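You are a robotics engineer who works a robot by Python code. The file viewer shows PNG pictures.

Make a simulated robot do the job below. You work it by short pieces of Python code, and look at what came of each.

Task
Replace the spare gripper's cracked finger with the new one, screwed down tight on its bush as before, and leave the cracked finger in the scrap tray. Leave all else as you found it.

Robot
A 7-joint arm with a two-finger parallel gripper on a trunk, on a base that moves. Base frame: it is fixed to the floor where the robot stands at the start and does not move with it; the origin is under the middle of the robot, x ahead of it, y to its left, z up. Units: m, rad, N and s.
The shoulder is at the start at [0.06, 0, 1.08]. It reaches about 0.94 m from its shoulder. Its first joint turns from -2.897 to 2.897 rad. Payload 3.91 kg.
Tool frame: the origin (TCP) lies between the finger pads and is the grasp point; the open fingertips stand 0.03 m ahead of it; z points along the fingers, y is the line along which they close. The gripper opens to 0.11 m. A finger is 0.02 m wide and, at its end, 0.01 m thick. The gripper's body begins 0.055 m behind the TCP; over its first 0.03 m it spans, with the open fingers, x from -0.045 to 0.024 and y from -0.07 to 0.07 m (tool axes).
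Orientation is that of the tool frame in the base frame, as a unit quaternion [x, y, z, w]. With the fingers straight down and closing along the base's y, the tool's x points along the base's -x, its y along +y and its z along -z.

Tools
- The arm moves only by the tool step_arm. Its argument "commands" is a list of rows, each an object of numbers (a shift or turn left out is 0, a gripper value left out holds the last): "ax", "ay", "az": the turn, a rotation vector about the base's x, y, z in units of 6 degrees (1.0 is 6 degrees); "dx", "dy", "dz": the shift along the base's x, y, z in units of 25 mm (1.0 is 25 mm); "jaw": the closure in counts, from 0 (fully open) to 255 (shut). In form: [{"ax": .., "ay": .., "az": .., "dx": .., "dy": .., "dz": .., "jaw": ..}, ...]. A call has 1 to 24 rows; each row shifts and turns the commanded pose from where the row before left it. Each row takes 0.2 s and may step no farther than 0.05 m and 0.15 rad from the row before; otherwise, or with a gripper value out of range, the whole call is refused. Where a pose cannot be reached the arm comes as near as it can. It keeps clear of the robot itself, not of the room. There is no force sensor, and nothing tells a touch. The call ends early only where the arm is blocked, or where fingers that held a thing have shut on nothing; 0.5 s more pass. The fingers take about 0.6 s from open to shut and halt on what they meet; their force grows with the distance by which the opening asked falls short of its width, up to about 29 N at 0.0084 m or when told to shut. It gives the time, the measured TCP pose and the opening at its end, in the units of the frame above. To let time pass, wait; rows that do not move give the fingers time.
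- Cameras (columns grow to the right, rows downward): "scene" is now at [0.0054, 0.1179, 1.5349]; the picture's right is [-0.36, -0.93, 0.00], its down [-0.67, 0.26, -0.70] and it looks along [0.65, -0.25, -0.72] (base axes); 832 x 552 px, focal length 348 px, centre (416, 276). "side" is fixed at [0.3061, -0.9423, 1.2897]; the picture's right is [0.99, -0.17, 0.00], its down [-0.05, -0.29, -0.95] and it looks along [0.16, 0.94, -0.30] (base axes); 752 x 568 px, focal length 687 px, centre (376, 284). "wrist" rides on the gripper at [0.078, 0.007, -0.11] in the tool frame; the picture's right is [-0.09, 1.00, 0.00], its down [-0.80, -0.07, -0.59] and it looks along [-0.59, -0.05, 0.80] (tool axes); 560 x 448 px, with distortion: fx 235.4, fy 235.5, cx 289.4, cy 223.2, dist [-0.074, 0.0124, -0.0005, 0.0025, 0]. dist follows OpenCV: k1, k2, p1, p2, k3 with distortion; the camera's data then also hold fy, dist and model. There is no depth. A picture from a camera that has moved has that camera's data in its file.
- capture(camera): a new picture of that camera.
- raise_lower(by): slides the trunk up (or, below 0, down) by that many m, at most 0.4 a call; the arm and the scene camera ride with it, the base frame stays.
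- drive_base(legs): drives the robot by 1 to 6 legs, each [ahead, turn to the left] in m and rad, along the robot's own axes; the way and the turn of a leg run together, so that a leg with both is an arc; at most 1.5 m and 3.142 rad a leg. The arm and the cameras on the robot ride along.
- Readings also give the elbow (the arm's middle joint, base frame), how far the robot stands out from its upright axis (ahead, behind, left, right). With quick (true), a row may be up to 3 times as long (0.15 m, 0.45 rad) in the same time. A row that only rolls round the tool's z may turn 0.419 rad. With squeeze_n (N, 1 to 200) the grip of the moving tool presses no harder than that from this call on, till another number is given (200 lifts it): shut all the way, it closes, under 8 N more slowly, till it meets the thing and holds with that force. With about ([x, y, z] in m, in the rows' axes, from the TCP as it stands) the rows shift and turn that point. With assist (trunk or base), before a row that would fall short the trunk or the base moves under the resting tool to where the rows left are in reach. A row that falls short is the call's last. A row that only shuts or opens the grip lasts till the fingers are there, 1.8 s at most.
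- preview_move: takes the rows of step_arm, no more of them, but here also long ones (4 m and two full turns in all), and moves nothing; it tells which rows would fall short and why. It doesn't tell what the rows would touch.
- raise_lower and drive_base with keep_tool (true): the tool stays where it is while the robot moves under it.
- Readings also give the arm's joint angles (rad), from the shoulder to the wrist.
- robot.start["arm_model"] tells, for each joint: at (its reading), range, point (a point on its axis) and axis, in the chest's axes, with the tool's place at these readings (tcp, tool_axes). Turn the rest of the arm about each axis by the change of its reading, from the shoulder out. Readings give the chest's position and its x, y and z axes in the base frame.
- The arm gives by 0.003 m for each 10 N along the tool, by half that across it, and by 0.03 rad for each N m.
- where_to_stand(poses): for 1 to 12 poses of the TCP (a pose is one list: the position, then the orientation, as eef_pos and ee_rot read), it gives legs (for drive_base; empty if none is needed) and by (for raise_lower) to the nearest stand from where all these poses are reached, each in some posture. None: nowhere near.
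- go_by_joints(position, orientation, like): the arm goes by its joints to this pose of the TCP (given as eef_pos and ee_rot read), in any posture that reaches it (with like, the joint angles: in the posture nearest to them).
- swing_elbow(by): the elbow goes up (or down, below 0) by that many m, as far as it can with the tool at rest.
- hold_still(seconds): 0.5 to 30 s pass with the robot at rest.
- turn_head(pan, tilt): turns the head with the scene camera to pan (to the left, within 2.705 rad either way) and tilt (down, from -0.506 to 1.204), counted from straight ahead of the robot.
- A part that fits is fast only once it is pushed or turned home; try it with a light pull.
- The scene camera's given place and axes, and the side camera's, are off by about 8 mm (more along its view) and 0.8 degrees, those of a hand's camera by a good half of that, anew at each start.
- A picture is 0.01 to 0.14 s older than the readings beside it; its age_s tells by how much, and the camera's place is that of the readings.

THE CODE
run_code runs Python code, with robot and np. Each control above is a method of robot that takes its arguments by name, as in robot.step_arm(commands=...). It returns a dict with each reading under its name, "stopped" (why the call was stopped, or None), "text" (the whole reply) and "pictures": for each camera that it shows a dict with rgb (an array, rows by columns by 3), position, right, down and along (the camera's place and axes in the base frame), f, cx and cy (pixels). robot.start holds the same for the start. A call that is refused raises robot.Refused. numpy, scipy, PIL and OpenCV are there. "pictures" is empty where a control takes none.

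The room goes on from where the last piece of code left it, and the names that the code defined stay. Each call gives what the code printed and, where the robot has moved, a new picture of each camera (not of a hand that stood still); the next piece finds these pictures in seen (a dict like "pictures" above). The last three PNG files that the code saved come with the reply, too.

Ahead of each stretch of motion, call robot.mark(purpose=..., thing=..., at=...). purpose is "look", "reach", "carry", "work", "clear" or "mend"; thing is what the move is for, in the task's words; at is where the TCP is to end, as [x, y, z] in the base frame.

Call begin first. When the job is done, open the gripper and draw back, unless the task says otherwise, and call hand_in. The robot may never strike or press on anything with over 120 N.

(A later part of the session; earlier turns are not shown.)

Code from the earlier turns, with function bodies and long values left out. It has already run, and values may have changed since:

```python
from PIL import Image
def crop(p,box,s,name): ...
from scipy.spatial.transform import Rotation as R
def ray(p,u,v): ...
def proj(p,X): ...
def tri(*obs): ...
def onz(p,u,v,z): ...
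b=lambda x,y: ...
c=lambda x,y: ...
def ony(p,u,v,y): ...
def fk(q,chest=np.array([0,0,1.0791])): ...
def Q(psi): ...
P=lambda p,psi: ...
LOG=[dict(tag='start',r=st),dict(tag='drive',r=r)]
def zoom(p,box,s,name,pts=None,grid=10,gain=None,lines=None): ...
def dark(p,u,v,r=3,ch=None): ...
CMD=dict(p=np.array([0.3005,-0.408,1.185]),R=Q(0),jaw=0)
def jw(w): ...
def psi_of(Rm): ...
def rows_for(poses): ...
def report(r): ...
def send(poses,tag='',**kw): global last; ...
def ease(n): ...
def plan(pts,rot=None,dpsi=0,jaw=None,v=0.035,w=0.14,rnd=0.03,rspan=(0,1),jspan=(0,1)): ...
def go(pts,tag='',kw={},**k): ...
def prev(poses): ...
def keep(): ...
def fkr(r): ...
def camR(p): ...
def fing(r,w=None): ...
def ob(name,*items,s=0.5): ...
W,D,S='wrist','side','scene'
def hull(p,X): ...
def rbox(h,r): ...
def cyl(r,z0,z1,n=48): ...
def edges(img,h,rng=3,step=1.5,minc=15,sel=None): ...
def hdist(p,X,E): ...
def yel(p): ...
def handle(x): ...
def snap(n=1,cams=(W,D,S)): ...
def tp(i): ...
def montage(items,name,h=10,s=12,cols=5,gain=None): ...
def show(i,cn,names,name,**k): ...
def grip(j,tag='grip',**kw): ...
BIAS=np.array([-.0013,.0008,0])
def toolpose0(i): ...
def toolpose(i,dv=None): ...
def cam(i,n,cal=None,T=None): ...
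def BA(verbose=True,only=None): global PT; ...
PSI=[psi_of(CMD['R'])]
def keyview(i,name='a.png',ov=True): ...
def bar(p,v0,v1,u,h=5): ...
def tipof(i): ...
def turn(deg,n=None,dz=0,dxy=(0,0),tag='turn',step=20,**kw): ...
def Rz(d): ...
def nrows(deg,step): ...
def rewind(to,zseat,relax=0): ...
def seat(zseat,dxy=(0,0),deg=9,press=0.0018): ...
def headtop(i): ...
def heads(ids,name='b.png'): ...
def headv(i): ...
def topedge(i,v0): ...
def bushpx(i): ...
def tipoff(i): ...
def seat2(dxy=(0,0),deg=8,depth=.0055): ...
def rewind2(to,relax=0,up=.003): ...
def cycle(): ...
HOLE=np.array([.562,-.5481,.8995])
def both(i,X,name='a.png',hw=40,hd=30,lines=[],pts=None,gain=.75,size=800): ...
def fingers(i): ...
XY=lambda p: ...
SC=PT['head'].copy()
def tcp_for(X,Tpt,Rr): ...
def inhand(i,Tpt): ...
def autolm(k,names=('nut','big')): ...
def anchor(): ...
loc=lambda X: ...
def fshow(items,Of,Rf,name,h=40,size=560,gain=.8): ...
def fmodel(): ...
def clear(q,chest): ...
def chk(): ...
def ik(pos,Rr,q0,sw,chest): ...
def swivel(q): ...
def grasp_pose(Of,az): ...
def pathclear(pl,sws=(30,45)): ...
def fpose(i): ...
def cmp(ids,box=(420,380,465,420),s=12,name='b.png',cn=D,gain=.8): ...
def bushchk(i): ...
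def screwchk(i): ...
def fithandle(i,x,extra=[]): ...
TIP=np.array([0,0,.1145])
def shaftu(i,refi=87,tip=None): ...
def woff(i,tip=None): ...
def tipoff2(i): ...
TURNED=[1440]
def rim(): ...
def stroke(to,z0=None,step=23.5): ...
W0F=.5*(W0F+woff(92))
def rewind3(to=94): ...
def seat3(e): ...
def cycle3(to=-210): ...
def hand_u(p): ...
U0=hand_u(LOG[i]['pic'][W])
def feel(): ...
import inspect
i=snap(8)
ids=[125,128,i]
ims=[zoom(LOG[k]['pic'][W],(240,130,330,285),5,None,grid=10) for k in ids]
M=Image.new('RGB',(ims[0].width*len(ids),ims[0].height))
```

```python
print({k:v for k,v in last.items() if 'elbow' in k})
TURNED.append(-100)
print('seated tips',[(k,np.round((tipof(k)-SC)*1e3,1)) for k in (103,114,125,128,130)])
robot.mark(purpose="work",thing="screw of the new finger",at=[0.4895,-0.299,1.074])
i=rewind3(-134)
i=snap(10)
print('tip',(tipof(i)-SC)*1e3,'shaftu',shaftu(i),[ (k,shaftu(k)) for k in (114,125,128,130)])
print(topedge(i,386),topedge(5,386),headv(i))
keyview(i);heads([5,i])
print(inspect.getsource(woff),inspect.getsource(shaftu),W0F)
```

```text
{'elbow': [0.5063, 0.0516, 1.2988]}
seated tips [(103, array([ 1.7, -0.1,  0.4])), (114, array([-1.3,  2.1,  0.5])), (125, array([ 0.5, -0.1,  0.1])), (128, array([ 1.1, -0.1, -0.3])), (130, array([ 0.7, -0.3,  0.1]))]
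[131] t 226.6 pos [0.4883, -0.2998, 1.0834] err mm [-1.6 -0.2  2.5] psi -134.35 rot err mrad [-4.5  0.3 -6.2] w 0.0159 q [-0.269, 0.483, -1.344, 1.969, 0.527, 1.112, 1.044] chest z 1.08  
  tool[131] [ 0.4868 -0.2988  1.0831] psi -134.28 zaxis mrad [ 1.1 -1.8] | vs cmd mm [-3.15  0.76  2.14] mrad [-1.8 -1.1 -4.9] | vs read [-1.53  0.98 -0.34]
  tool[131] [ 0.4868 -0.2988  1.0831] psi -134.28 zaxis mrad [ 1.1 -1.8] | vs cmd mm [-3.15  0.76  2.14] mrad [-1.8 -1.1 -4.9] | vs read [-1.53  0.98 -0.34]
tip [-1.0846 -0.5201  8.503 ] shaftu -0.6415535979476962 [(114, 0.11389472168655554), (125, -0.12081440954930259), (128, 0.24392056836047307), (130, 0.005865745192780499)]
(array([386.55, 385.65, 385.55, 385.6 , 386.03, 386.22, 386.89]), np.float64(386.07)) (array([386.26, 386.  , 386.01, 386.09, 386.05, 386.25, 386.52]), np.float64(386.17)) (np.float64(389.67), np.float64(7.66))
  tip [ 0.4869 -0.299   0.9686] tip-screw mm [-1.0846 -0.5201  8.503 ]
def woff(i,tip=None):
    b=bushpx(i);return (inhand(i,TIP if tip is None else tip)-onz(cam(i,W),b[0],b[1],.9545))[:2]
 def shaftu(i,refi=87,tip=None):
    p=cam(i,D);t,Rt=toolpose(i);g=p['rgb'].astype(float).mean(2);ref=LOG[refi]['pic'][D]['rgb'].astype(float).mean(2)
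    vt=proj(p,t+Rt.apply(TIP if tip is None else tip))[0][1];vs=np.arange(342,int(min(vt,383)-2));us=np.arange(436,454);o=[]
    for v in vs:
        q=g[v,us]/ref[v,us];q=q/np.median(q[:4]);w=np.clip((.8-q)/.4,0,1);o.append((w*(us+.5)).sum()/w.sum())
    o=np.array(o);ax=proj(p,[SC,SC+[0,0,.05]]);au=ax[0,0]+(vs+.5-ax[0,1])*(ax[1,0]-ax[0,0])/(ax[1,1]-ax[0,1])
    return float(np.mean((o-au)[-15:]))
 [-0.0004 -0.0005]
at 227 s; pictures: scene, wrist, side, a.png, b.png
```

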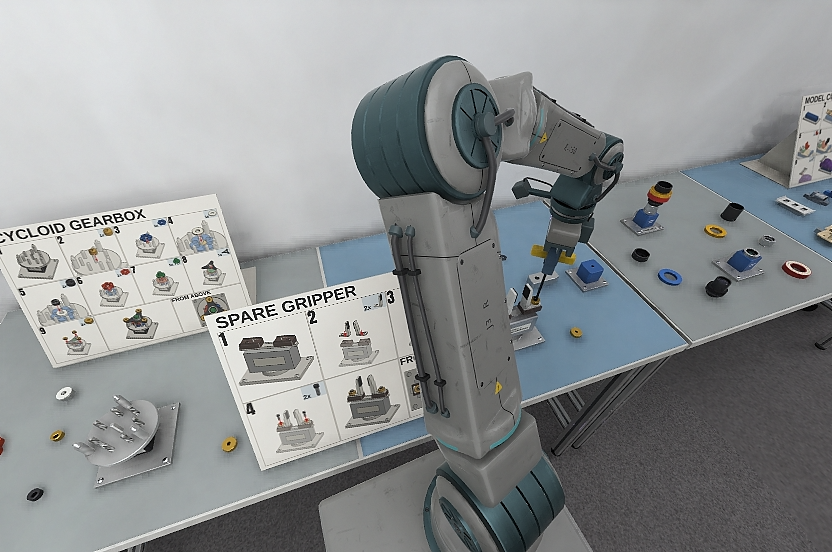

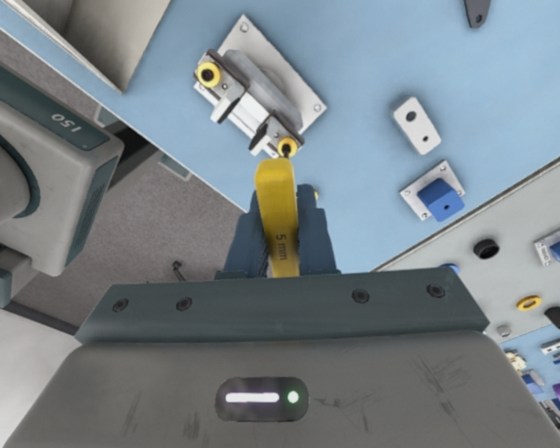

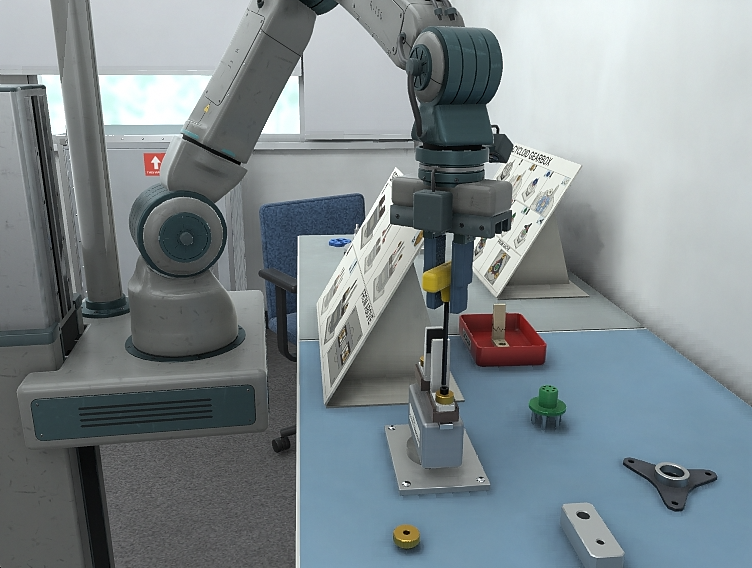

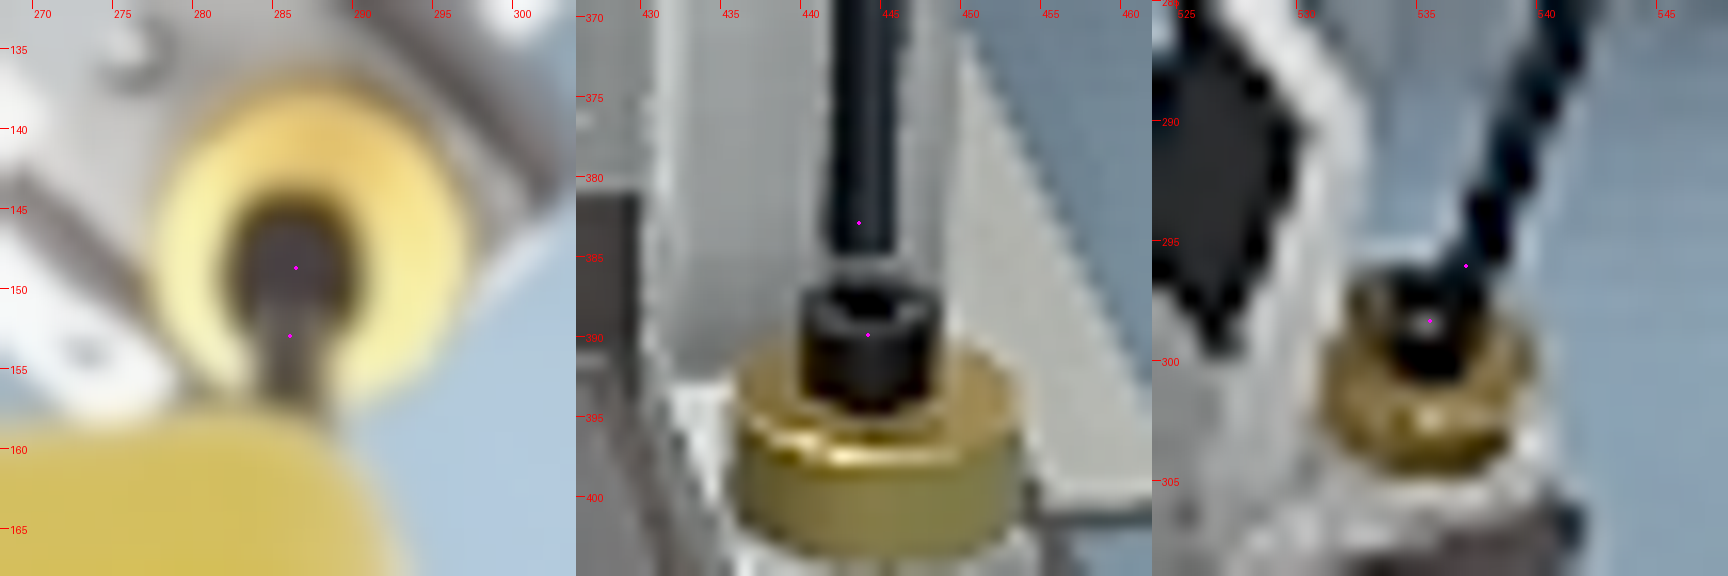

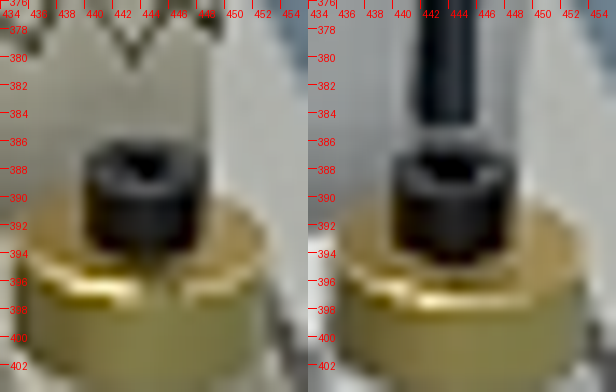

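```python
d=seat3(np.array([-.0009,-.0004]))
i=snap(4);feel();keyview(i)
```

```text
[132] t 227.6 pos [0.4889, -0.2995, 1.0747] err mm [-0.1 -0.3 -0. ] psi -134.20 rot err mrad [-0.3 -4.5 -3.6] w 0.0159 q [-0.251, 0.489, -1.325, 1.979, 0.543, 1.098, 1.031] chest z 1.08  
  depth 2.7222222222222925
  tool[132] [ 0.4871 -0.2986  1.0749] psi -134.11 zaxis mrad [3.4 4.2] | vs cmd mm [-1.85  0.59  0.17] mrad [ 4.2 -3.4 -2. ] | vs read [-1.77  0.86  0.19]
   psi -134 lag mrad -2.0 handle du -0.99 width 0.0159 z 1.0747
  tip [ 0.4875 -0.2982  0.9604] tip-screw mm [-0.4615  0.3478  0.3342]
at 228 s; pictures: scene, wrist, side, a.png
```

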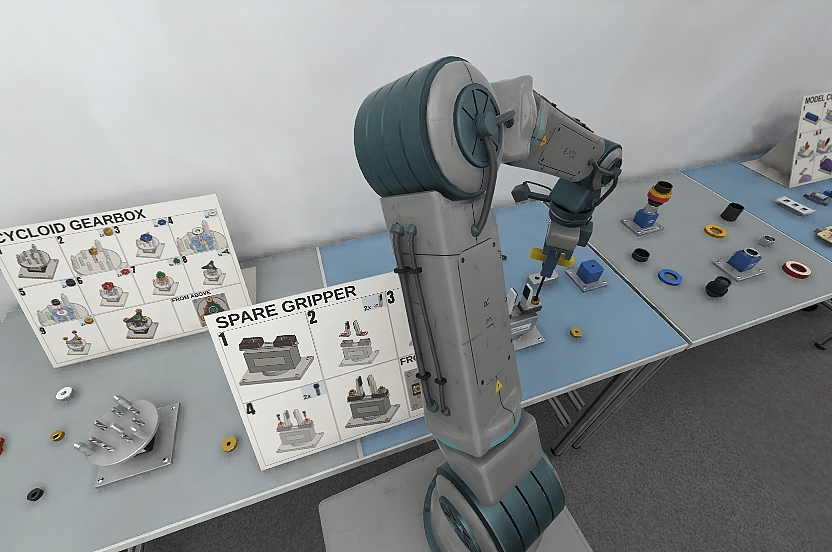

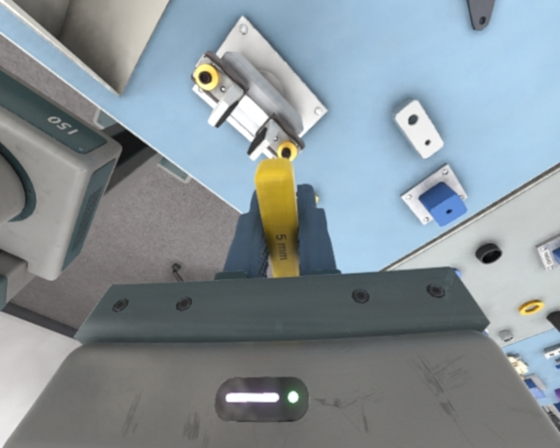

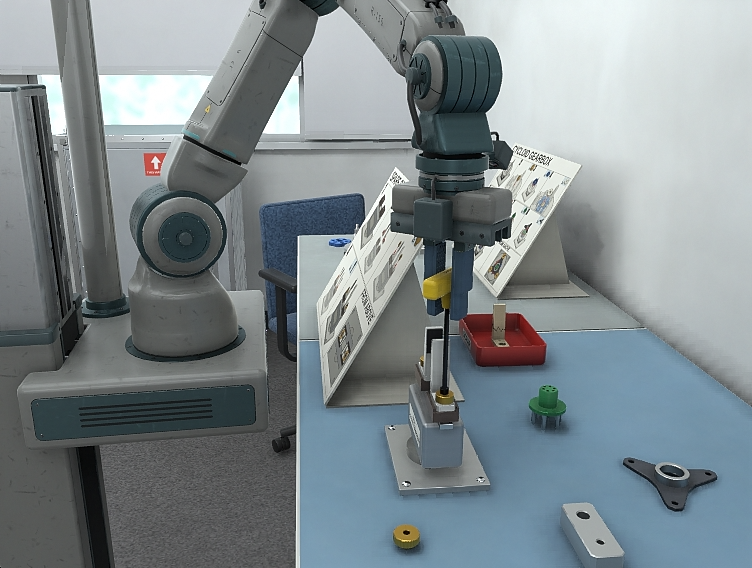

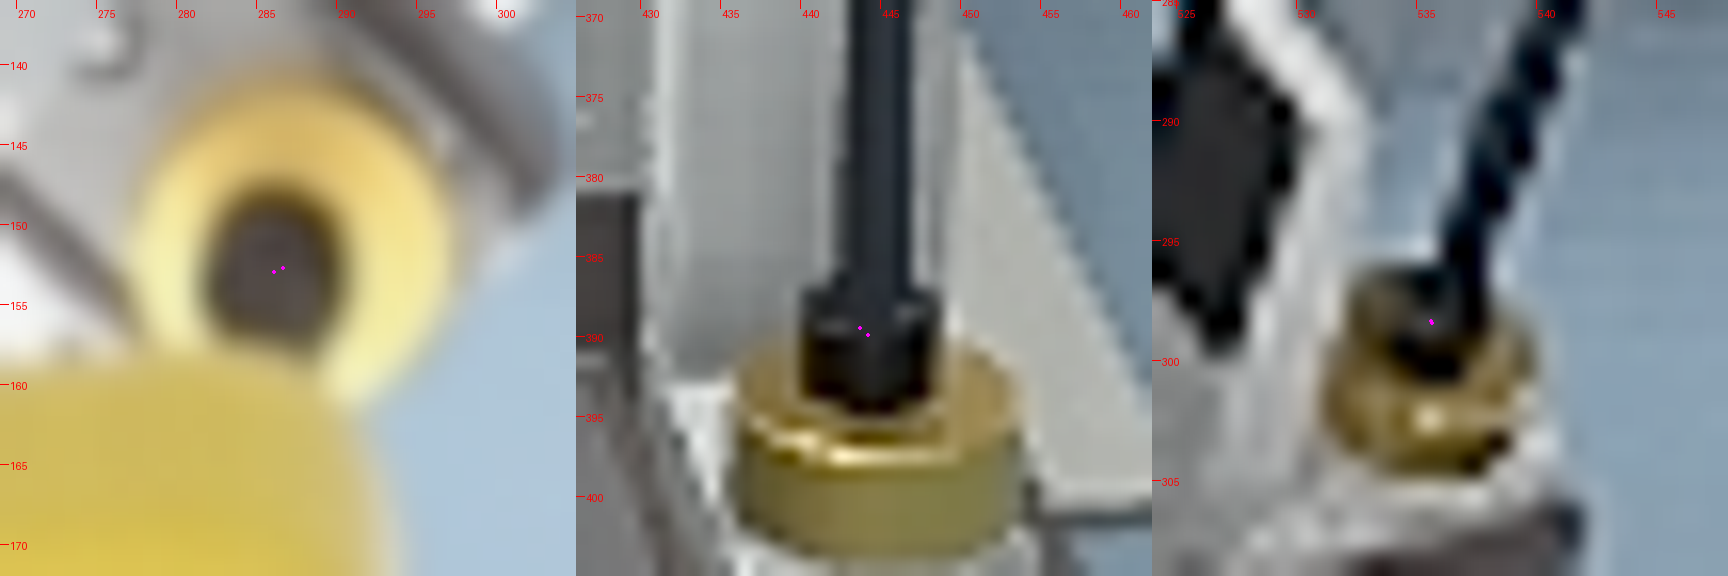

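```python
stroke(PSI[0]-12,z0=1.072,step=8);lag,du=feel()
for k in range(3):
    if lag>24 or abs(du)>3 or last['width']>0.0163: break
    stroke(PSI[0]-8,step=8)
    lag,du=feel()
i=snap(6);print(i,headv(i))
ids=[130,132,i]
ims=[zoom(LOG[k]['pic'][W],(240,130,330,285),5,None,grid=10) for k in ids]
M=Image.new('RGB',(ims[0].width*len(ids),ims[0].height))
for k,im in enumerate(ims):M.paste(im,(im.width*k,0))
M.save('a.png')
cmp([10,130,132,i],box=(428,378,462,425),s=13)
```

```text
[133] t 228.4 pos [0.4887, -0.299, 1.0739] err mm [-0.3  0.2  1.9] psi -145.20 rot err mrad [-0.7 -4.4 14. ] w 0.016 q [-0.274, 0.539, -1.379, 1.979, 0.597, 1.126, 1.173] chest z 1.0798  
   psi -146 lag mrad 13.9 handle du -1.55 width 0.016 z 1.0739
[134] t 229.0 pos [0.4888, -0.299, 1.0739] err mm [-0.2  0.2  2. ] psi -152.82 rot err mrad [-1.5 -2.4 20.6] w 0.016 q [-0.283, 0.567, -1.407, 1.979, 0.625, 1.143, 1.281] chest z 1.0798  
   psi -154 lag mrad 20.1 handle du -1.85 width 0.016 z 1.0739
[135] t 229.6 pos [0.4888, -0.299, 1.0739] err mm [-0.2  0.2  2. ] psi -160.77 rot err mrad [-1.7 -2.3 21.4] w 0.0162 q [-0.291, 0.597, -1.435, 1.977, 0.653, 1.161, 1.395] chest z 1.0798  
   psi -162 lag mrad 17.6 handle du -2.18 width 0.0162 z 1.0739
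[136] t 230.1 pos [0.4888, -0.2989, 1.0739] err mm [-0.2  0.3  2. ] psi -168.64 rot err mrad [-1.8 -2.2 23.8] w 0.0163 q [-0.297, 0.627, -1.461, 1.977, 0.681, 1.18, 1.506] chest z 1.0798  
   psi -170 lag mrad 20.3 handle du -2.52 width 0.0163 z 1.0739
  tool[136] [ 0.4883 -0.2981  1.0744] psi -168.83 zaxis mrad [4.3 0.7] | vs cmd mm [-0.68  1.15  2.48] mrad [ 0.7 -4.3 20.3] | vs read [-0.5   0.82  0.48]
136 (np.float64(390.6), np.float64(6.99))
at 230 s; pictures: scene, wrist, side, a.png, b.png
```

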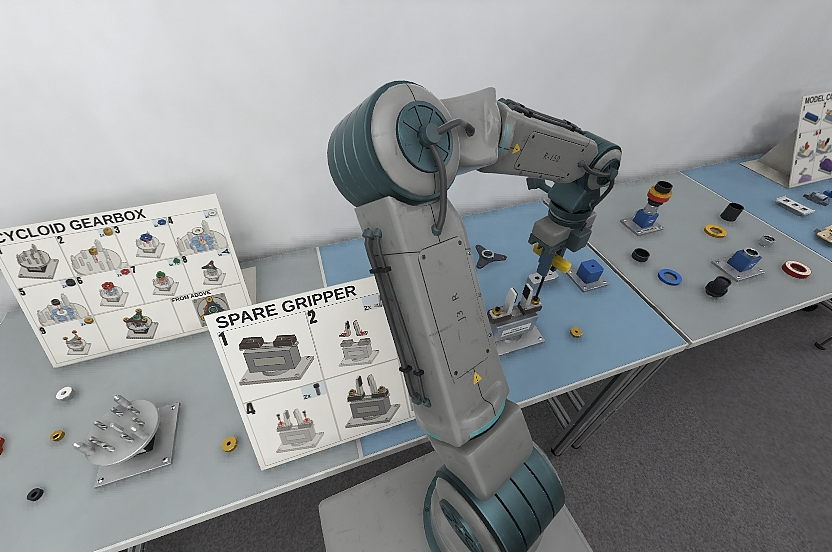

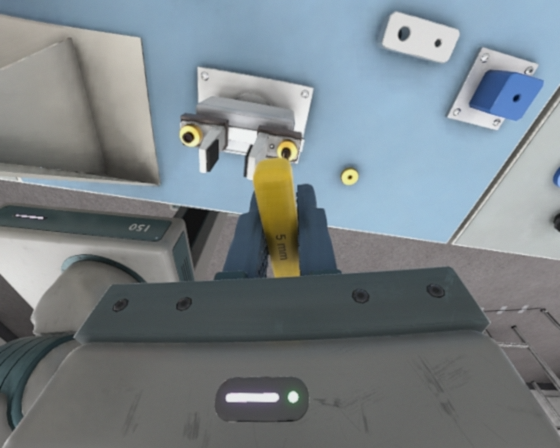

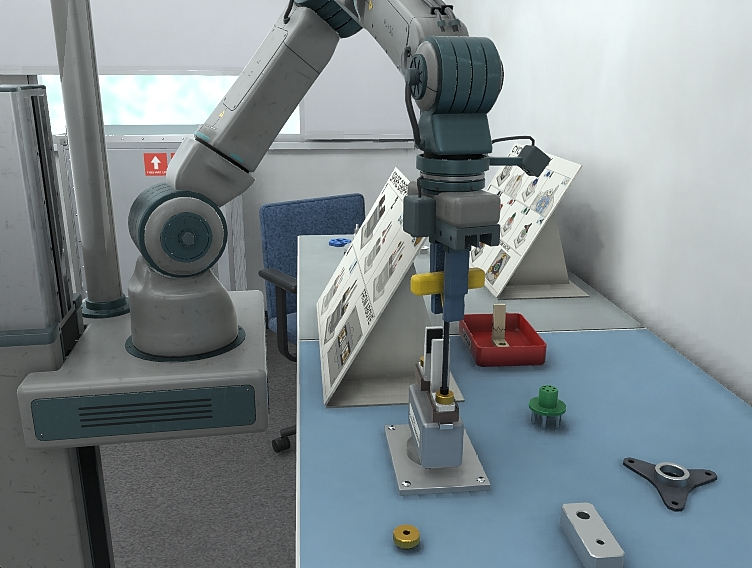

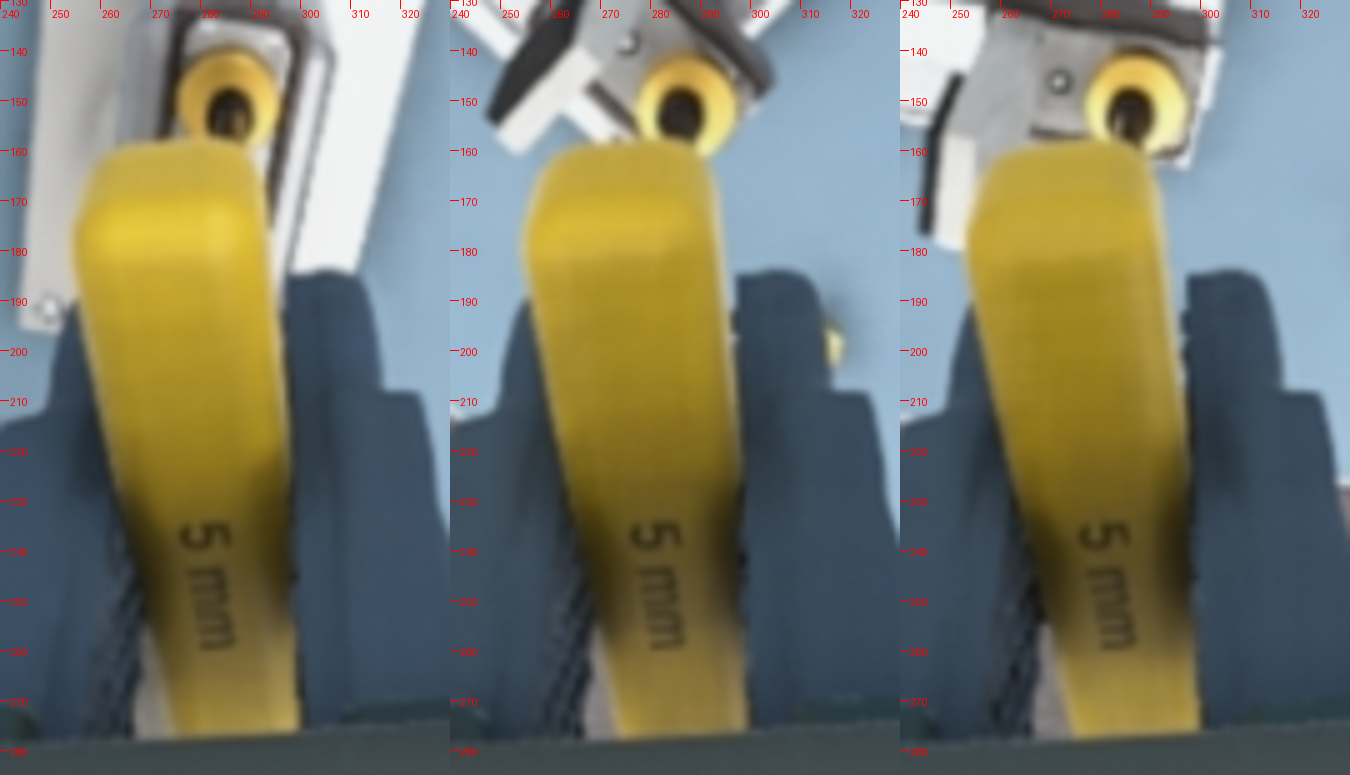

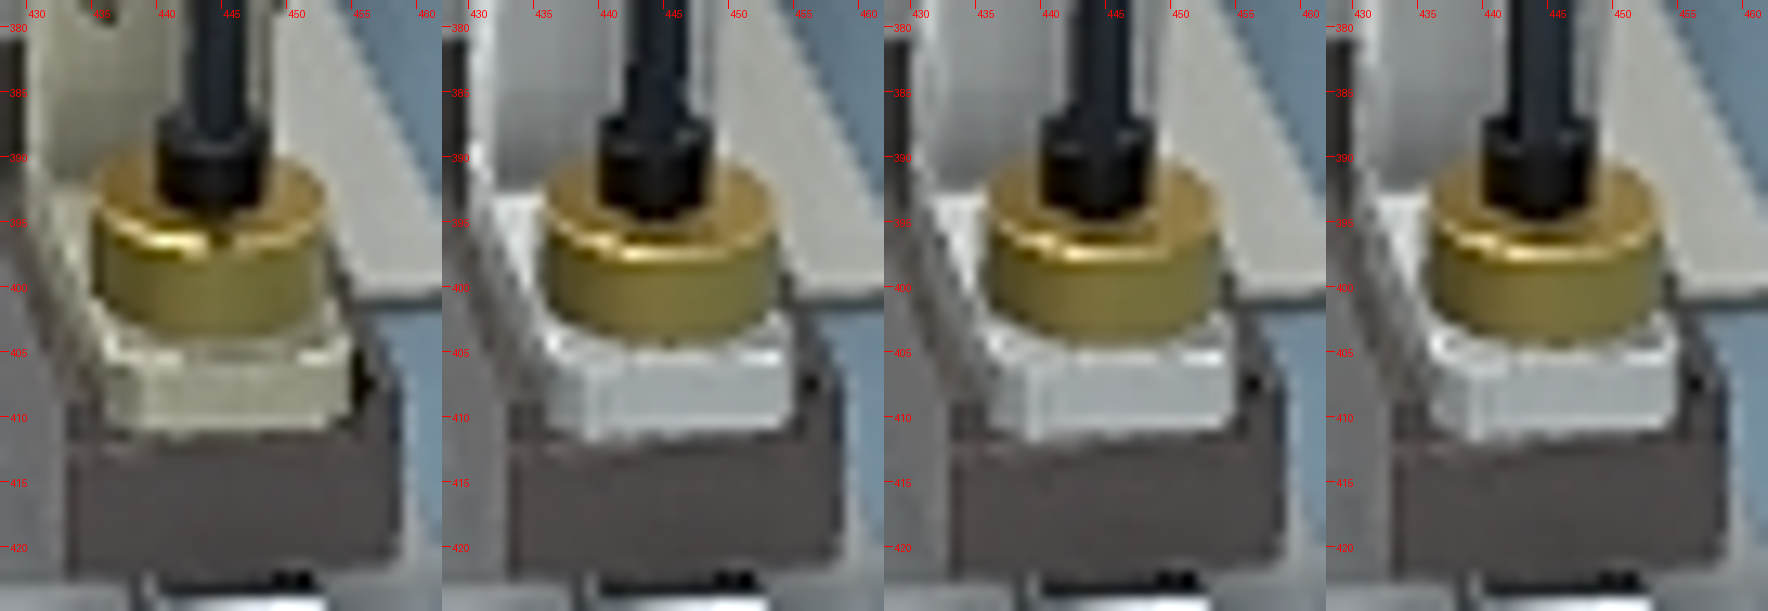

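```python
du0=du
for k in range(4):
    stroke(PSI[0]-8,step=8)
    lag,du=feel()
    if lag>34 or abs(du-du0)>2 or last['width']>0.0175: break
    du0=du
i=snap(6);print(i,headv(i))
ids=[132,136,i]
ims=[zoom(LOG[k]['pic'][W],(240,130,330,285),5,None,grid=10) for k in ids]
M=Image.new('RGB',(ims[0].width*len(ids),ims[0].height))
for k,im in enumerate(ims):M.paste(im,(im.width*k,0))
M.save('a.png')
cmp([10,130,136,i],box=(428,378,462,425),s=13)
```

```text
[137] t 230.6 pos [0.4889, -0.2991, 1.0738] err mm [-0.1  0.1  1.9] psi -176.33 rot err mrad [ 0.  -2.  29.1] w 0.0163 q [-0.3, 0.654, -1.484, 1.976, 0.709, 1.201, 1.614] chest z 1.0798  
   psi -178 lag mrad 27.4 handle du -2.93 width 0.0163 z 1.0738
[138] t 231.1 pos [0.4888, -0.299, 1.0738] err mm [-0.2  0.2  1.9] psi 175.64 rot err mrad [-4.2 -3.8 28.7] w 0.0169 q [-0.305, 0.682, -1.51, 1.977, 0.737, 1.22, 1.726] chest z 1.0798  
   psi -186 lag mrad 28.8 handle du -4.34 width 0.0169 z 1.0738
[139] t 231.6 pos [0.489, -0.299, 1.0737] err mm [0.  0.2 1.9] psi 167.60 rot err mrad [-0.5 -4.  27.9] w 0.0175 q [-0.307, 0.714, -1.534, 1.977, 0.764, 1.243, 1.843] chest z 1.0798  
   psi -194 lag mrad 26.1 handle du -6.87 width 0.0175 z 1.0737
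  tool[139] [ 0.4886 -0.2987  1.0734] psi 167.49 zaxis mrad [ 6.5 -1.8] | vs cmd mm [-0.38  0.49  1.55] mrad [-1.9 -6.5 26.1] | vs read [-0.41  0.26 -0.31]
139 (np.float64(390.65), np.float64(6.88))
at 232 s; pictures: scene, wrist, side, a.png, b.png
```

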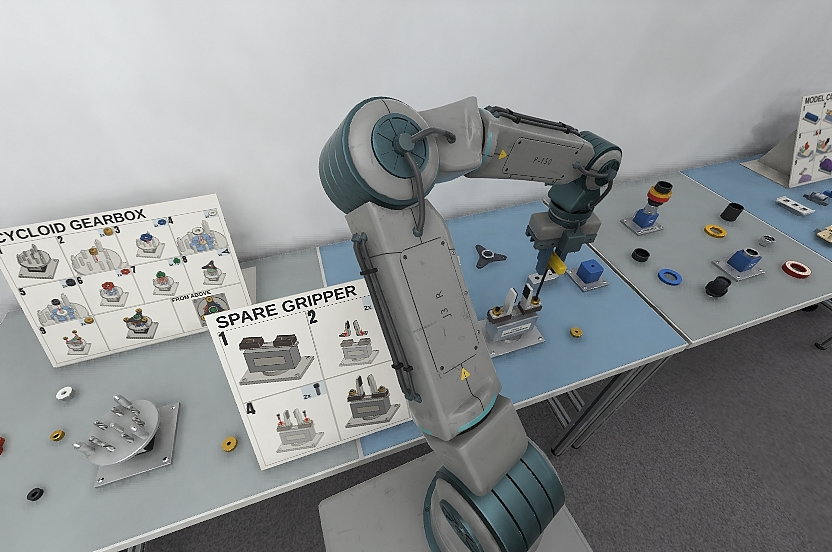

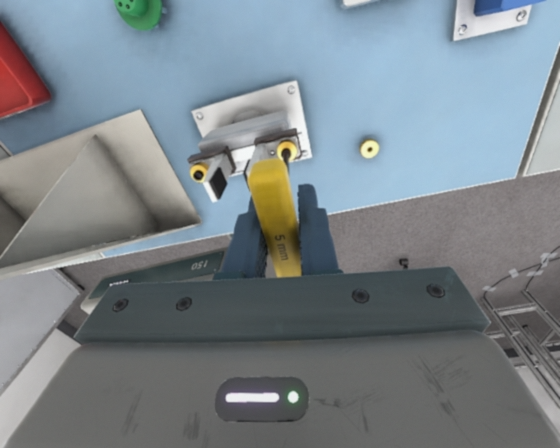

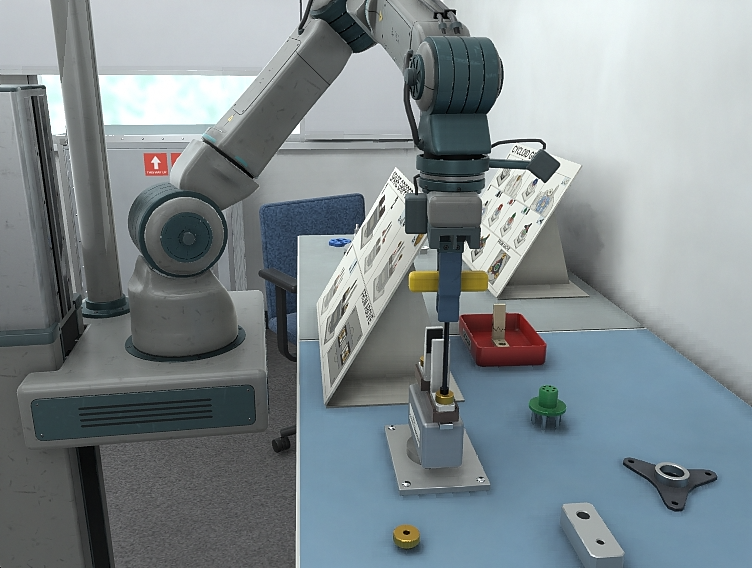

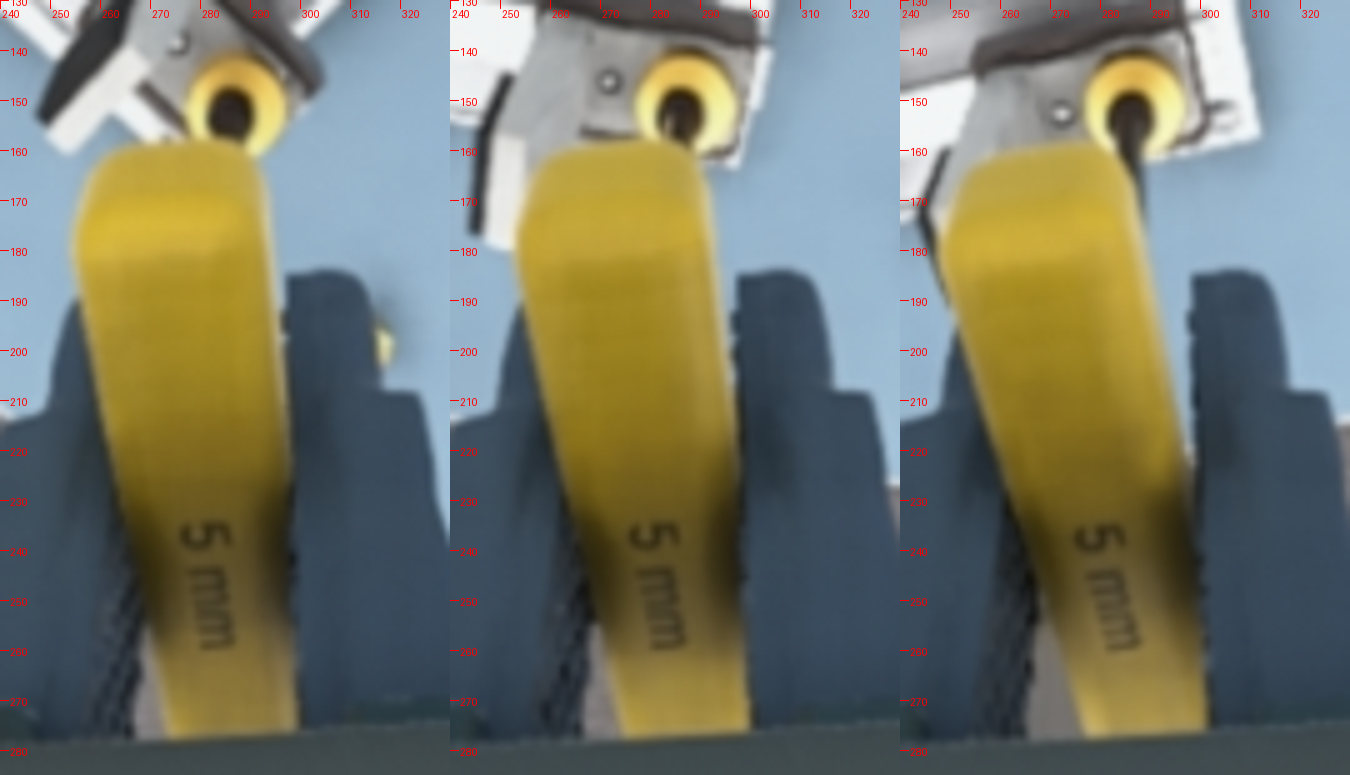

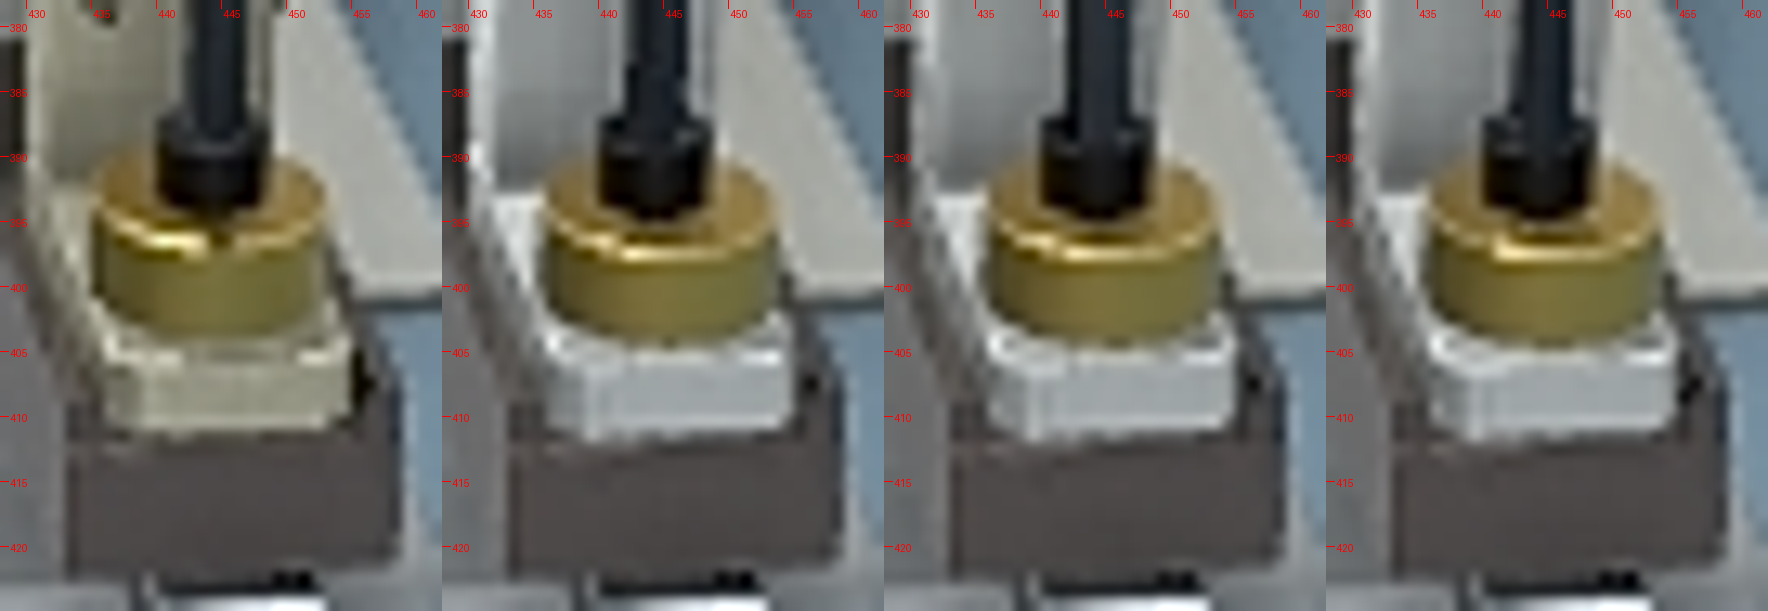

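```python
hov=np.array(HOLE)-BIAS+[0,0,TIP[2]+.006]
robot.mark(purpose="carry",thing="hex key, back to its holder",at=[float(hov[0]),float(hov[1]),0.973])
p=CMD['p'].copy();R0=CMD['R'];R1=Rz(8)*R0
pre=[(np.r_[p[:2],1.073],Rz(5)*R0,None),(np.r_[p[:2],1.0738],R1,None),(np.r_[p[:2],1.0742],R1,None),(np.r_[p[:2],1.079],R1,None),(np.r_[p[:2],1.088],R1,None)]
sv=dict(CMD);CMD['p'],CMD['R']=pre[-1][0],R1
pl=plan([np.r_[p[:2],1.11],np.r_[hov[:2],1.07],hov],dpsi=-93.6-(PSI[0]+8),rspan=(.03,.9))
CMD.update(sv)
print(len(pre+pl))
send(pre+pl,'keyback');PSI[0]=-93.6
i=snap(8);anchor()
print('tip-hole',(tipof(i)-HOLE)*1e3,topedge(i,386),headv(i))
both(i,np.array(HOLE),hw=20,hd=20,pts=[tipof(i),HOLE]);heads([5,i])
```

```text
21
[140] t 236.2 pos [0.5628, -0.5494, 1.0195] err mm [-0.5 -0.5 -0.5] psi -93.65 rot err mrad [-4.3 -1.3 -0.8] w 0.0159 q [0.627, 0.997, -0.813, 1.002, 0.672, 1.372, 0.333] chest z 1.0798  
  tool[140] [ 0.5615 -0.5491  1.0202] psi -93.76 zaxis mrad [-0.2 -3.8] | vs cmd mm [-1.82 -0.19  0.2 ] mrad [-3.8  0.2 -2.8] | vs read [-1.32  0.31  0.7 ]
tip-hole [-0.5428 -1.4266  6.1989] (array([386.57, 386.04, 386.07, 386.12, 386.14, 386.33, 386.9 ]), np.float64(386.31)) (np.float64(390.84), np.float64(7.16))
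at 236 s; pictures: scene, wrist, side, a.png, b.png
```

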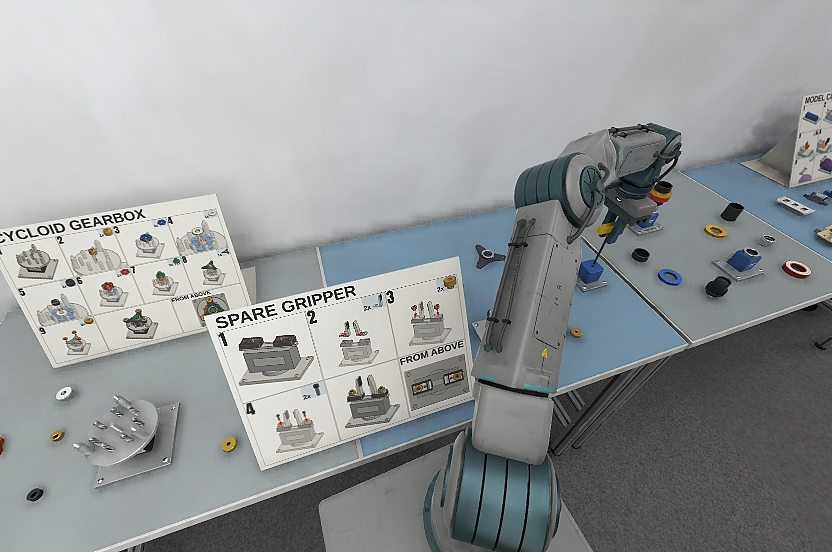

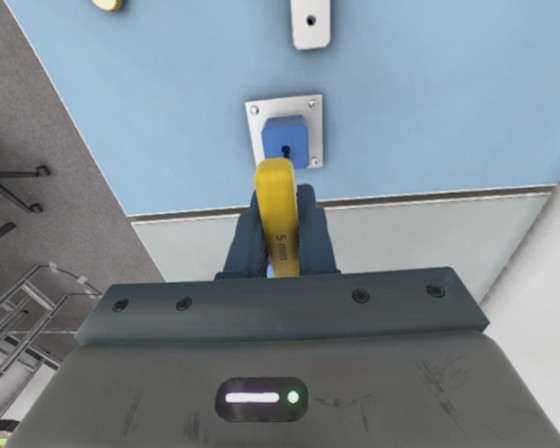

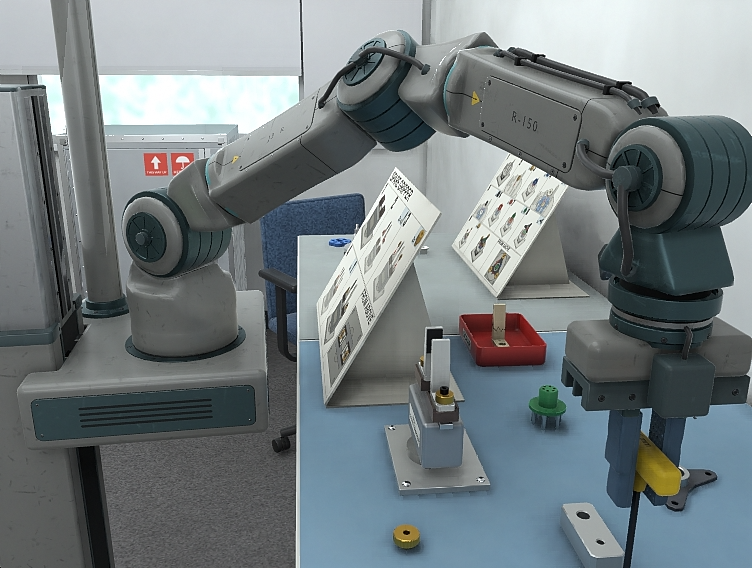

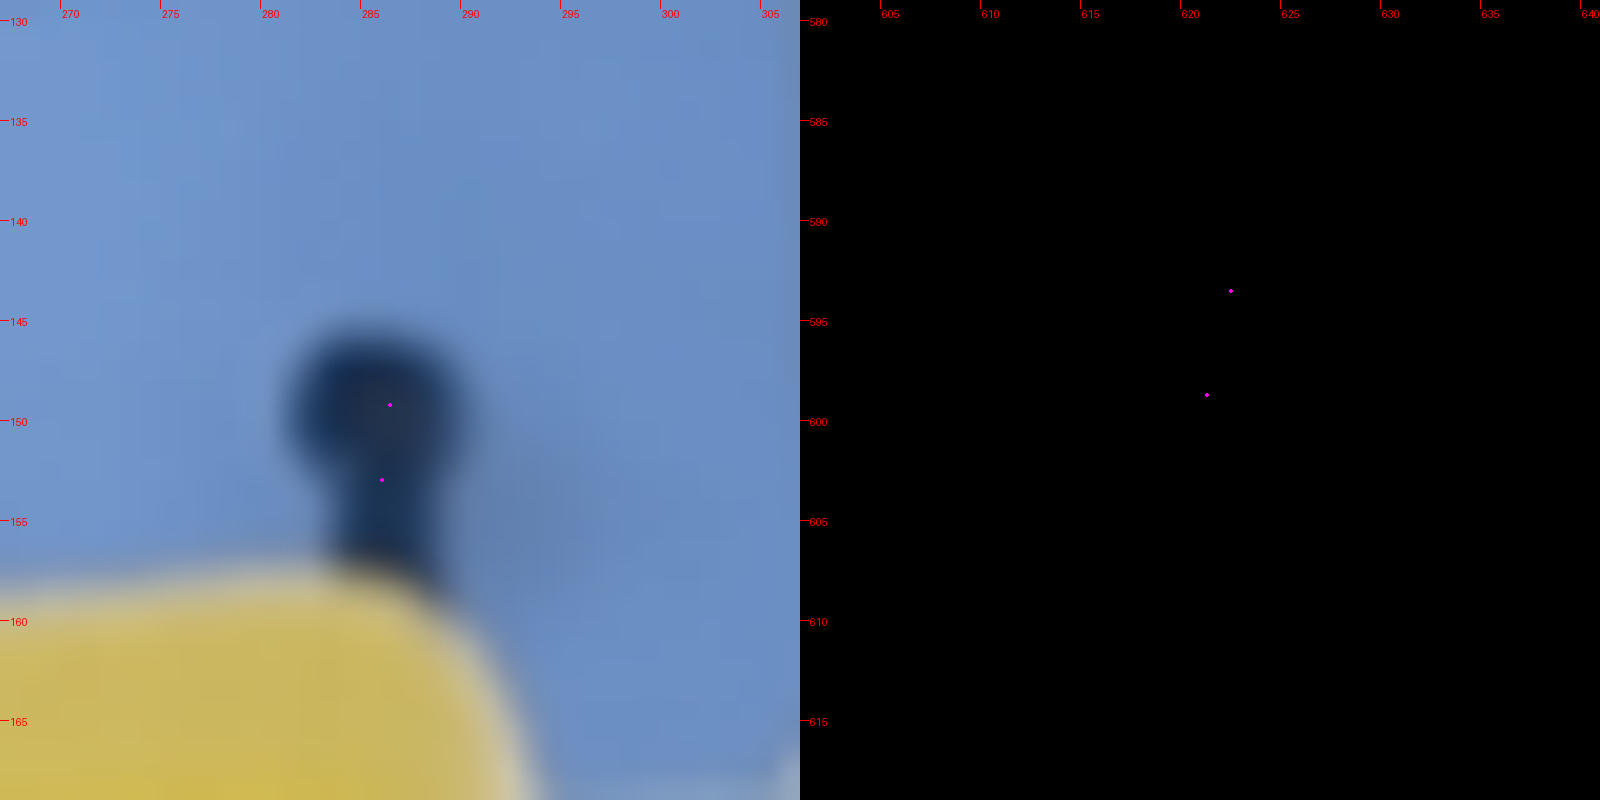

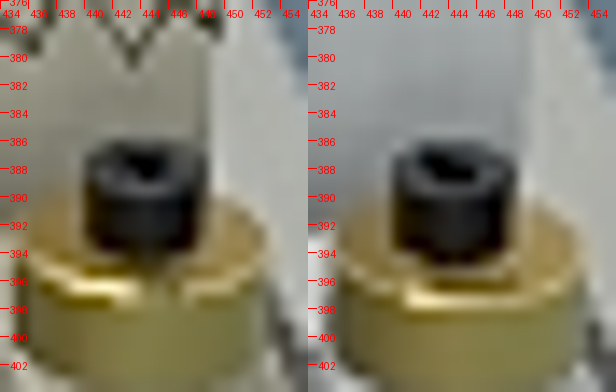

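```python
H=onz(cam(140,W),285.7,149.6,HOLE[2]);e=(tipof(140)-H)[:2];print(H,e*1e3)
xy=CMD['p'][:2]-e
r=send([(np.r_[xy,1.0175],CMD['R'],None),(np.r_[xy,1.014],CMD['R'],None),(np.r_[xy,1.0095],CMD['R'],None)],'keyin')
i=snap(4);both(i,np.array(HOLE),hw=20,hd=20,pts=[tipof(i),HOLE])
```

```text
[ 0.5612 -0.5483  0.8995] [ 0.2836 -1.1824]
[141] t 237.2 pos [0.5655, -0.5475, 1.0091] err mm [ 3.   1.2 -0.4] psi -93.81 rot err mrad [-4.2  1.5 -3.7] w 0.0159 q [0.62, 1.005, -0.808, 1.023, 0.674, 1.347, 0.332] chest z 1.0798  
  tool[141] [ 0.5639 -0.5467  1.0088] psi -93.91 zaxis mrad [-3.1 -2. ] | vs cmd mm [ 1.38  1.98 -0.7 ] mrad [-2.   3.1 -5.4] | vs read [-1.62  0.77 -0.3 ]
at 237 s; pictures: scene, wrist, side, a.png
```

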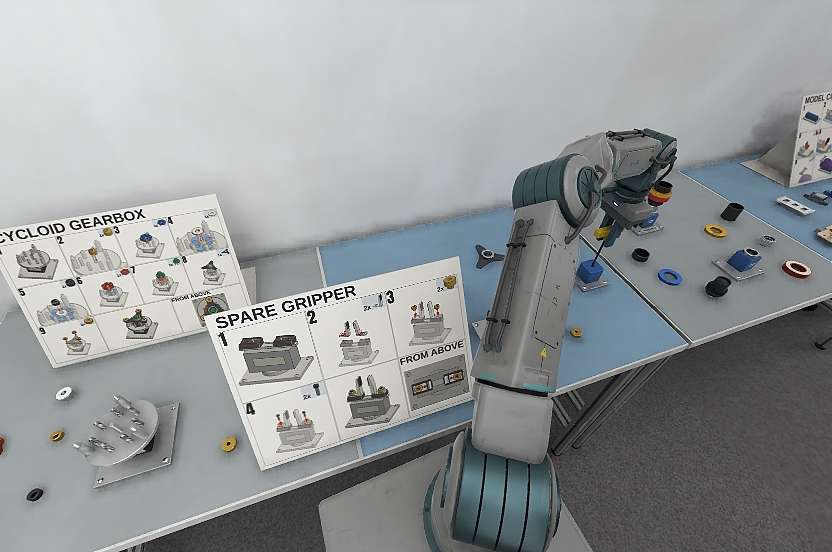

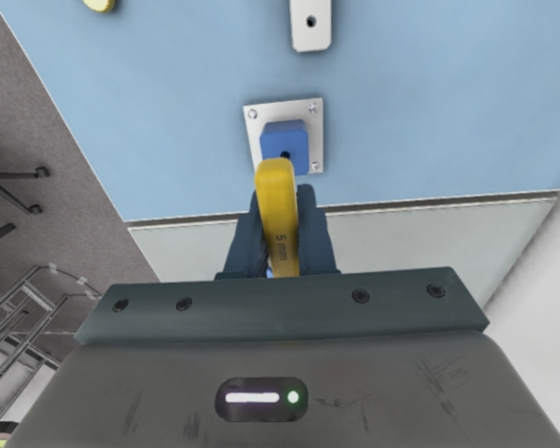

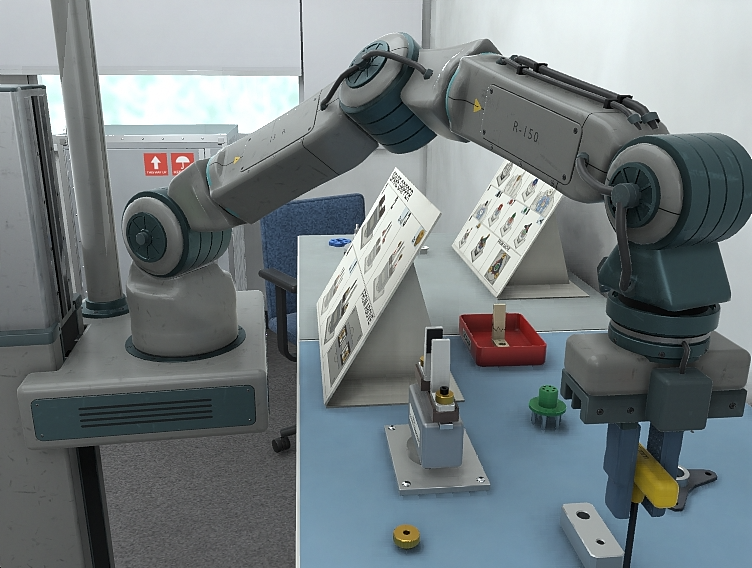

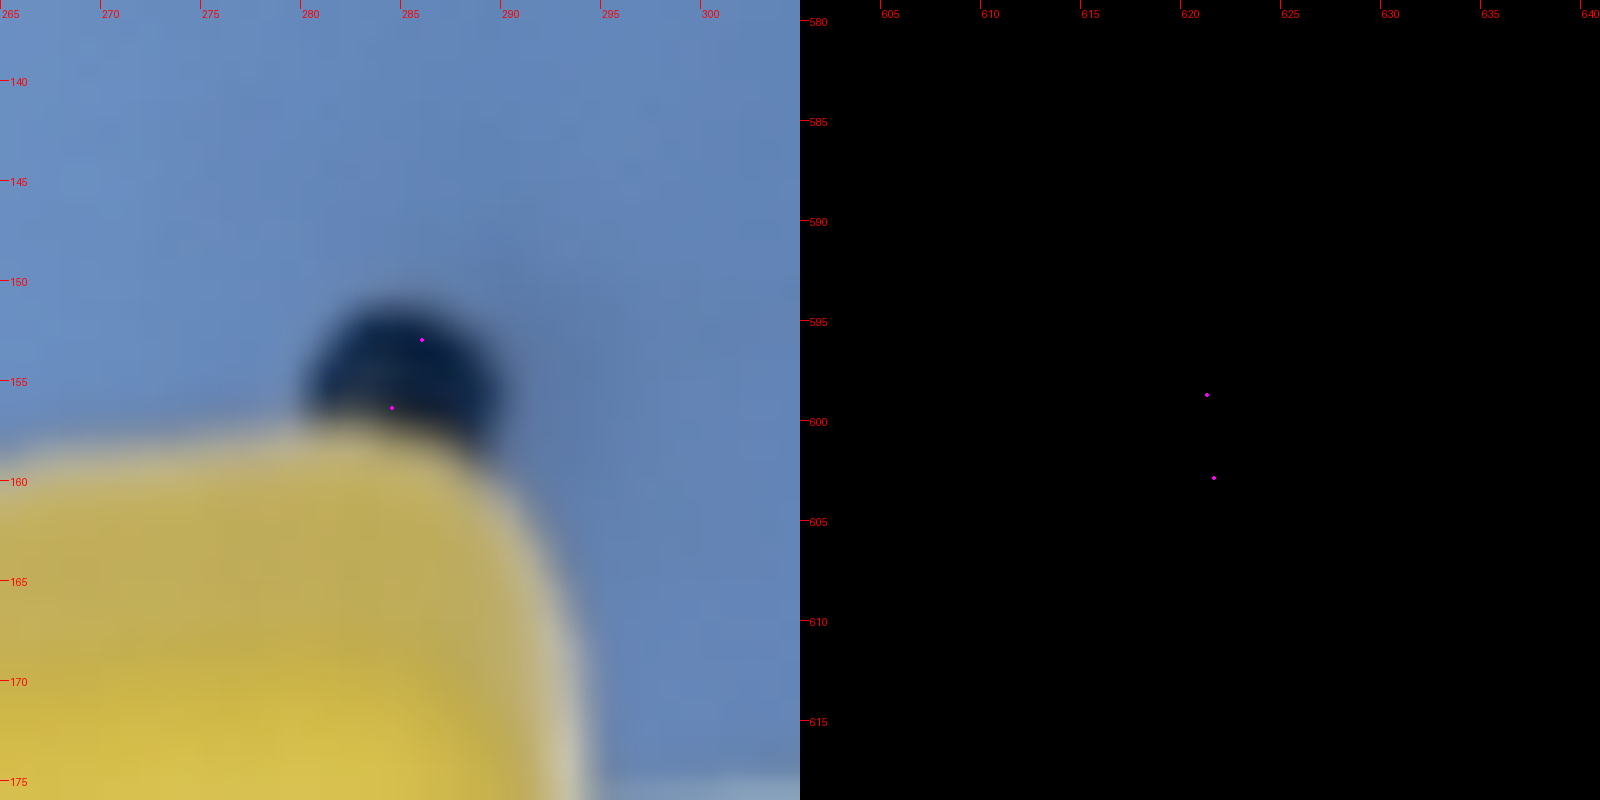

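```python
xy=CMD['p'][:2]+[-.0012,-.0008]
r=go([np.r_[xy,1.003],np.r_[xy,0.9718]],'keyin',v=.011)
i=snap(3);print(LOG[89]['r']['eef_pos'],toolpose(89)[0],LOG[33]['r']['eef_pos'])
```

```text
[142] t 238.7 pos [0.5624, -0.5479, 0.9725] err mm [1.1 1.6 0.7] psi -93.81 rot err mrad [-5.7 -2.7 -3.7] w 0.0159 q [0.611, 1.045, -0.813, 1.066, 0.716, 1.286, 0.3] chest z 1.0792  
  tool[142] [ 0.561  -0.5475  0.9723] psi -93.83 zaxis mrad [ 1.3 -0.9] | vs cmd mm [-0.33  1.99  0.53] mrad [-0.9 -1.3 -4.1] | vs read [-1.43  0.37 -0.17]
[0.5624, -0.5491, 0.9728] [ 0.5616 -0.5488  0.9722] [0.5617, -0.5495, 0.9755]
at 239 s; pictures: scene, wrist, side
```

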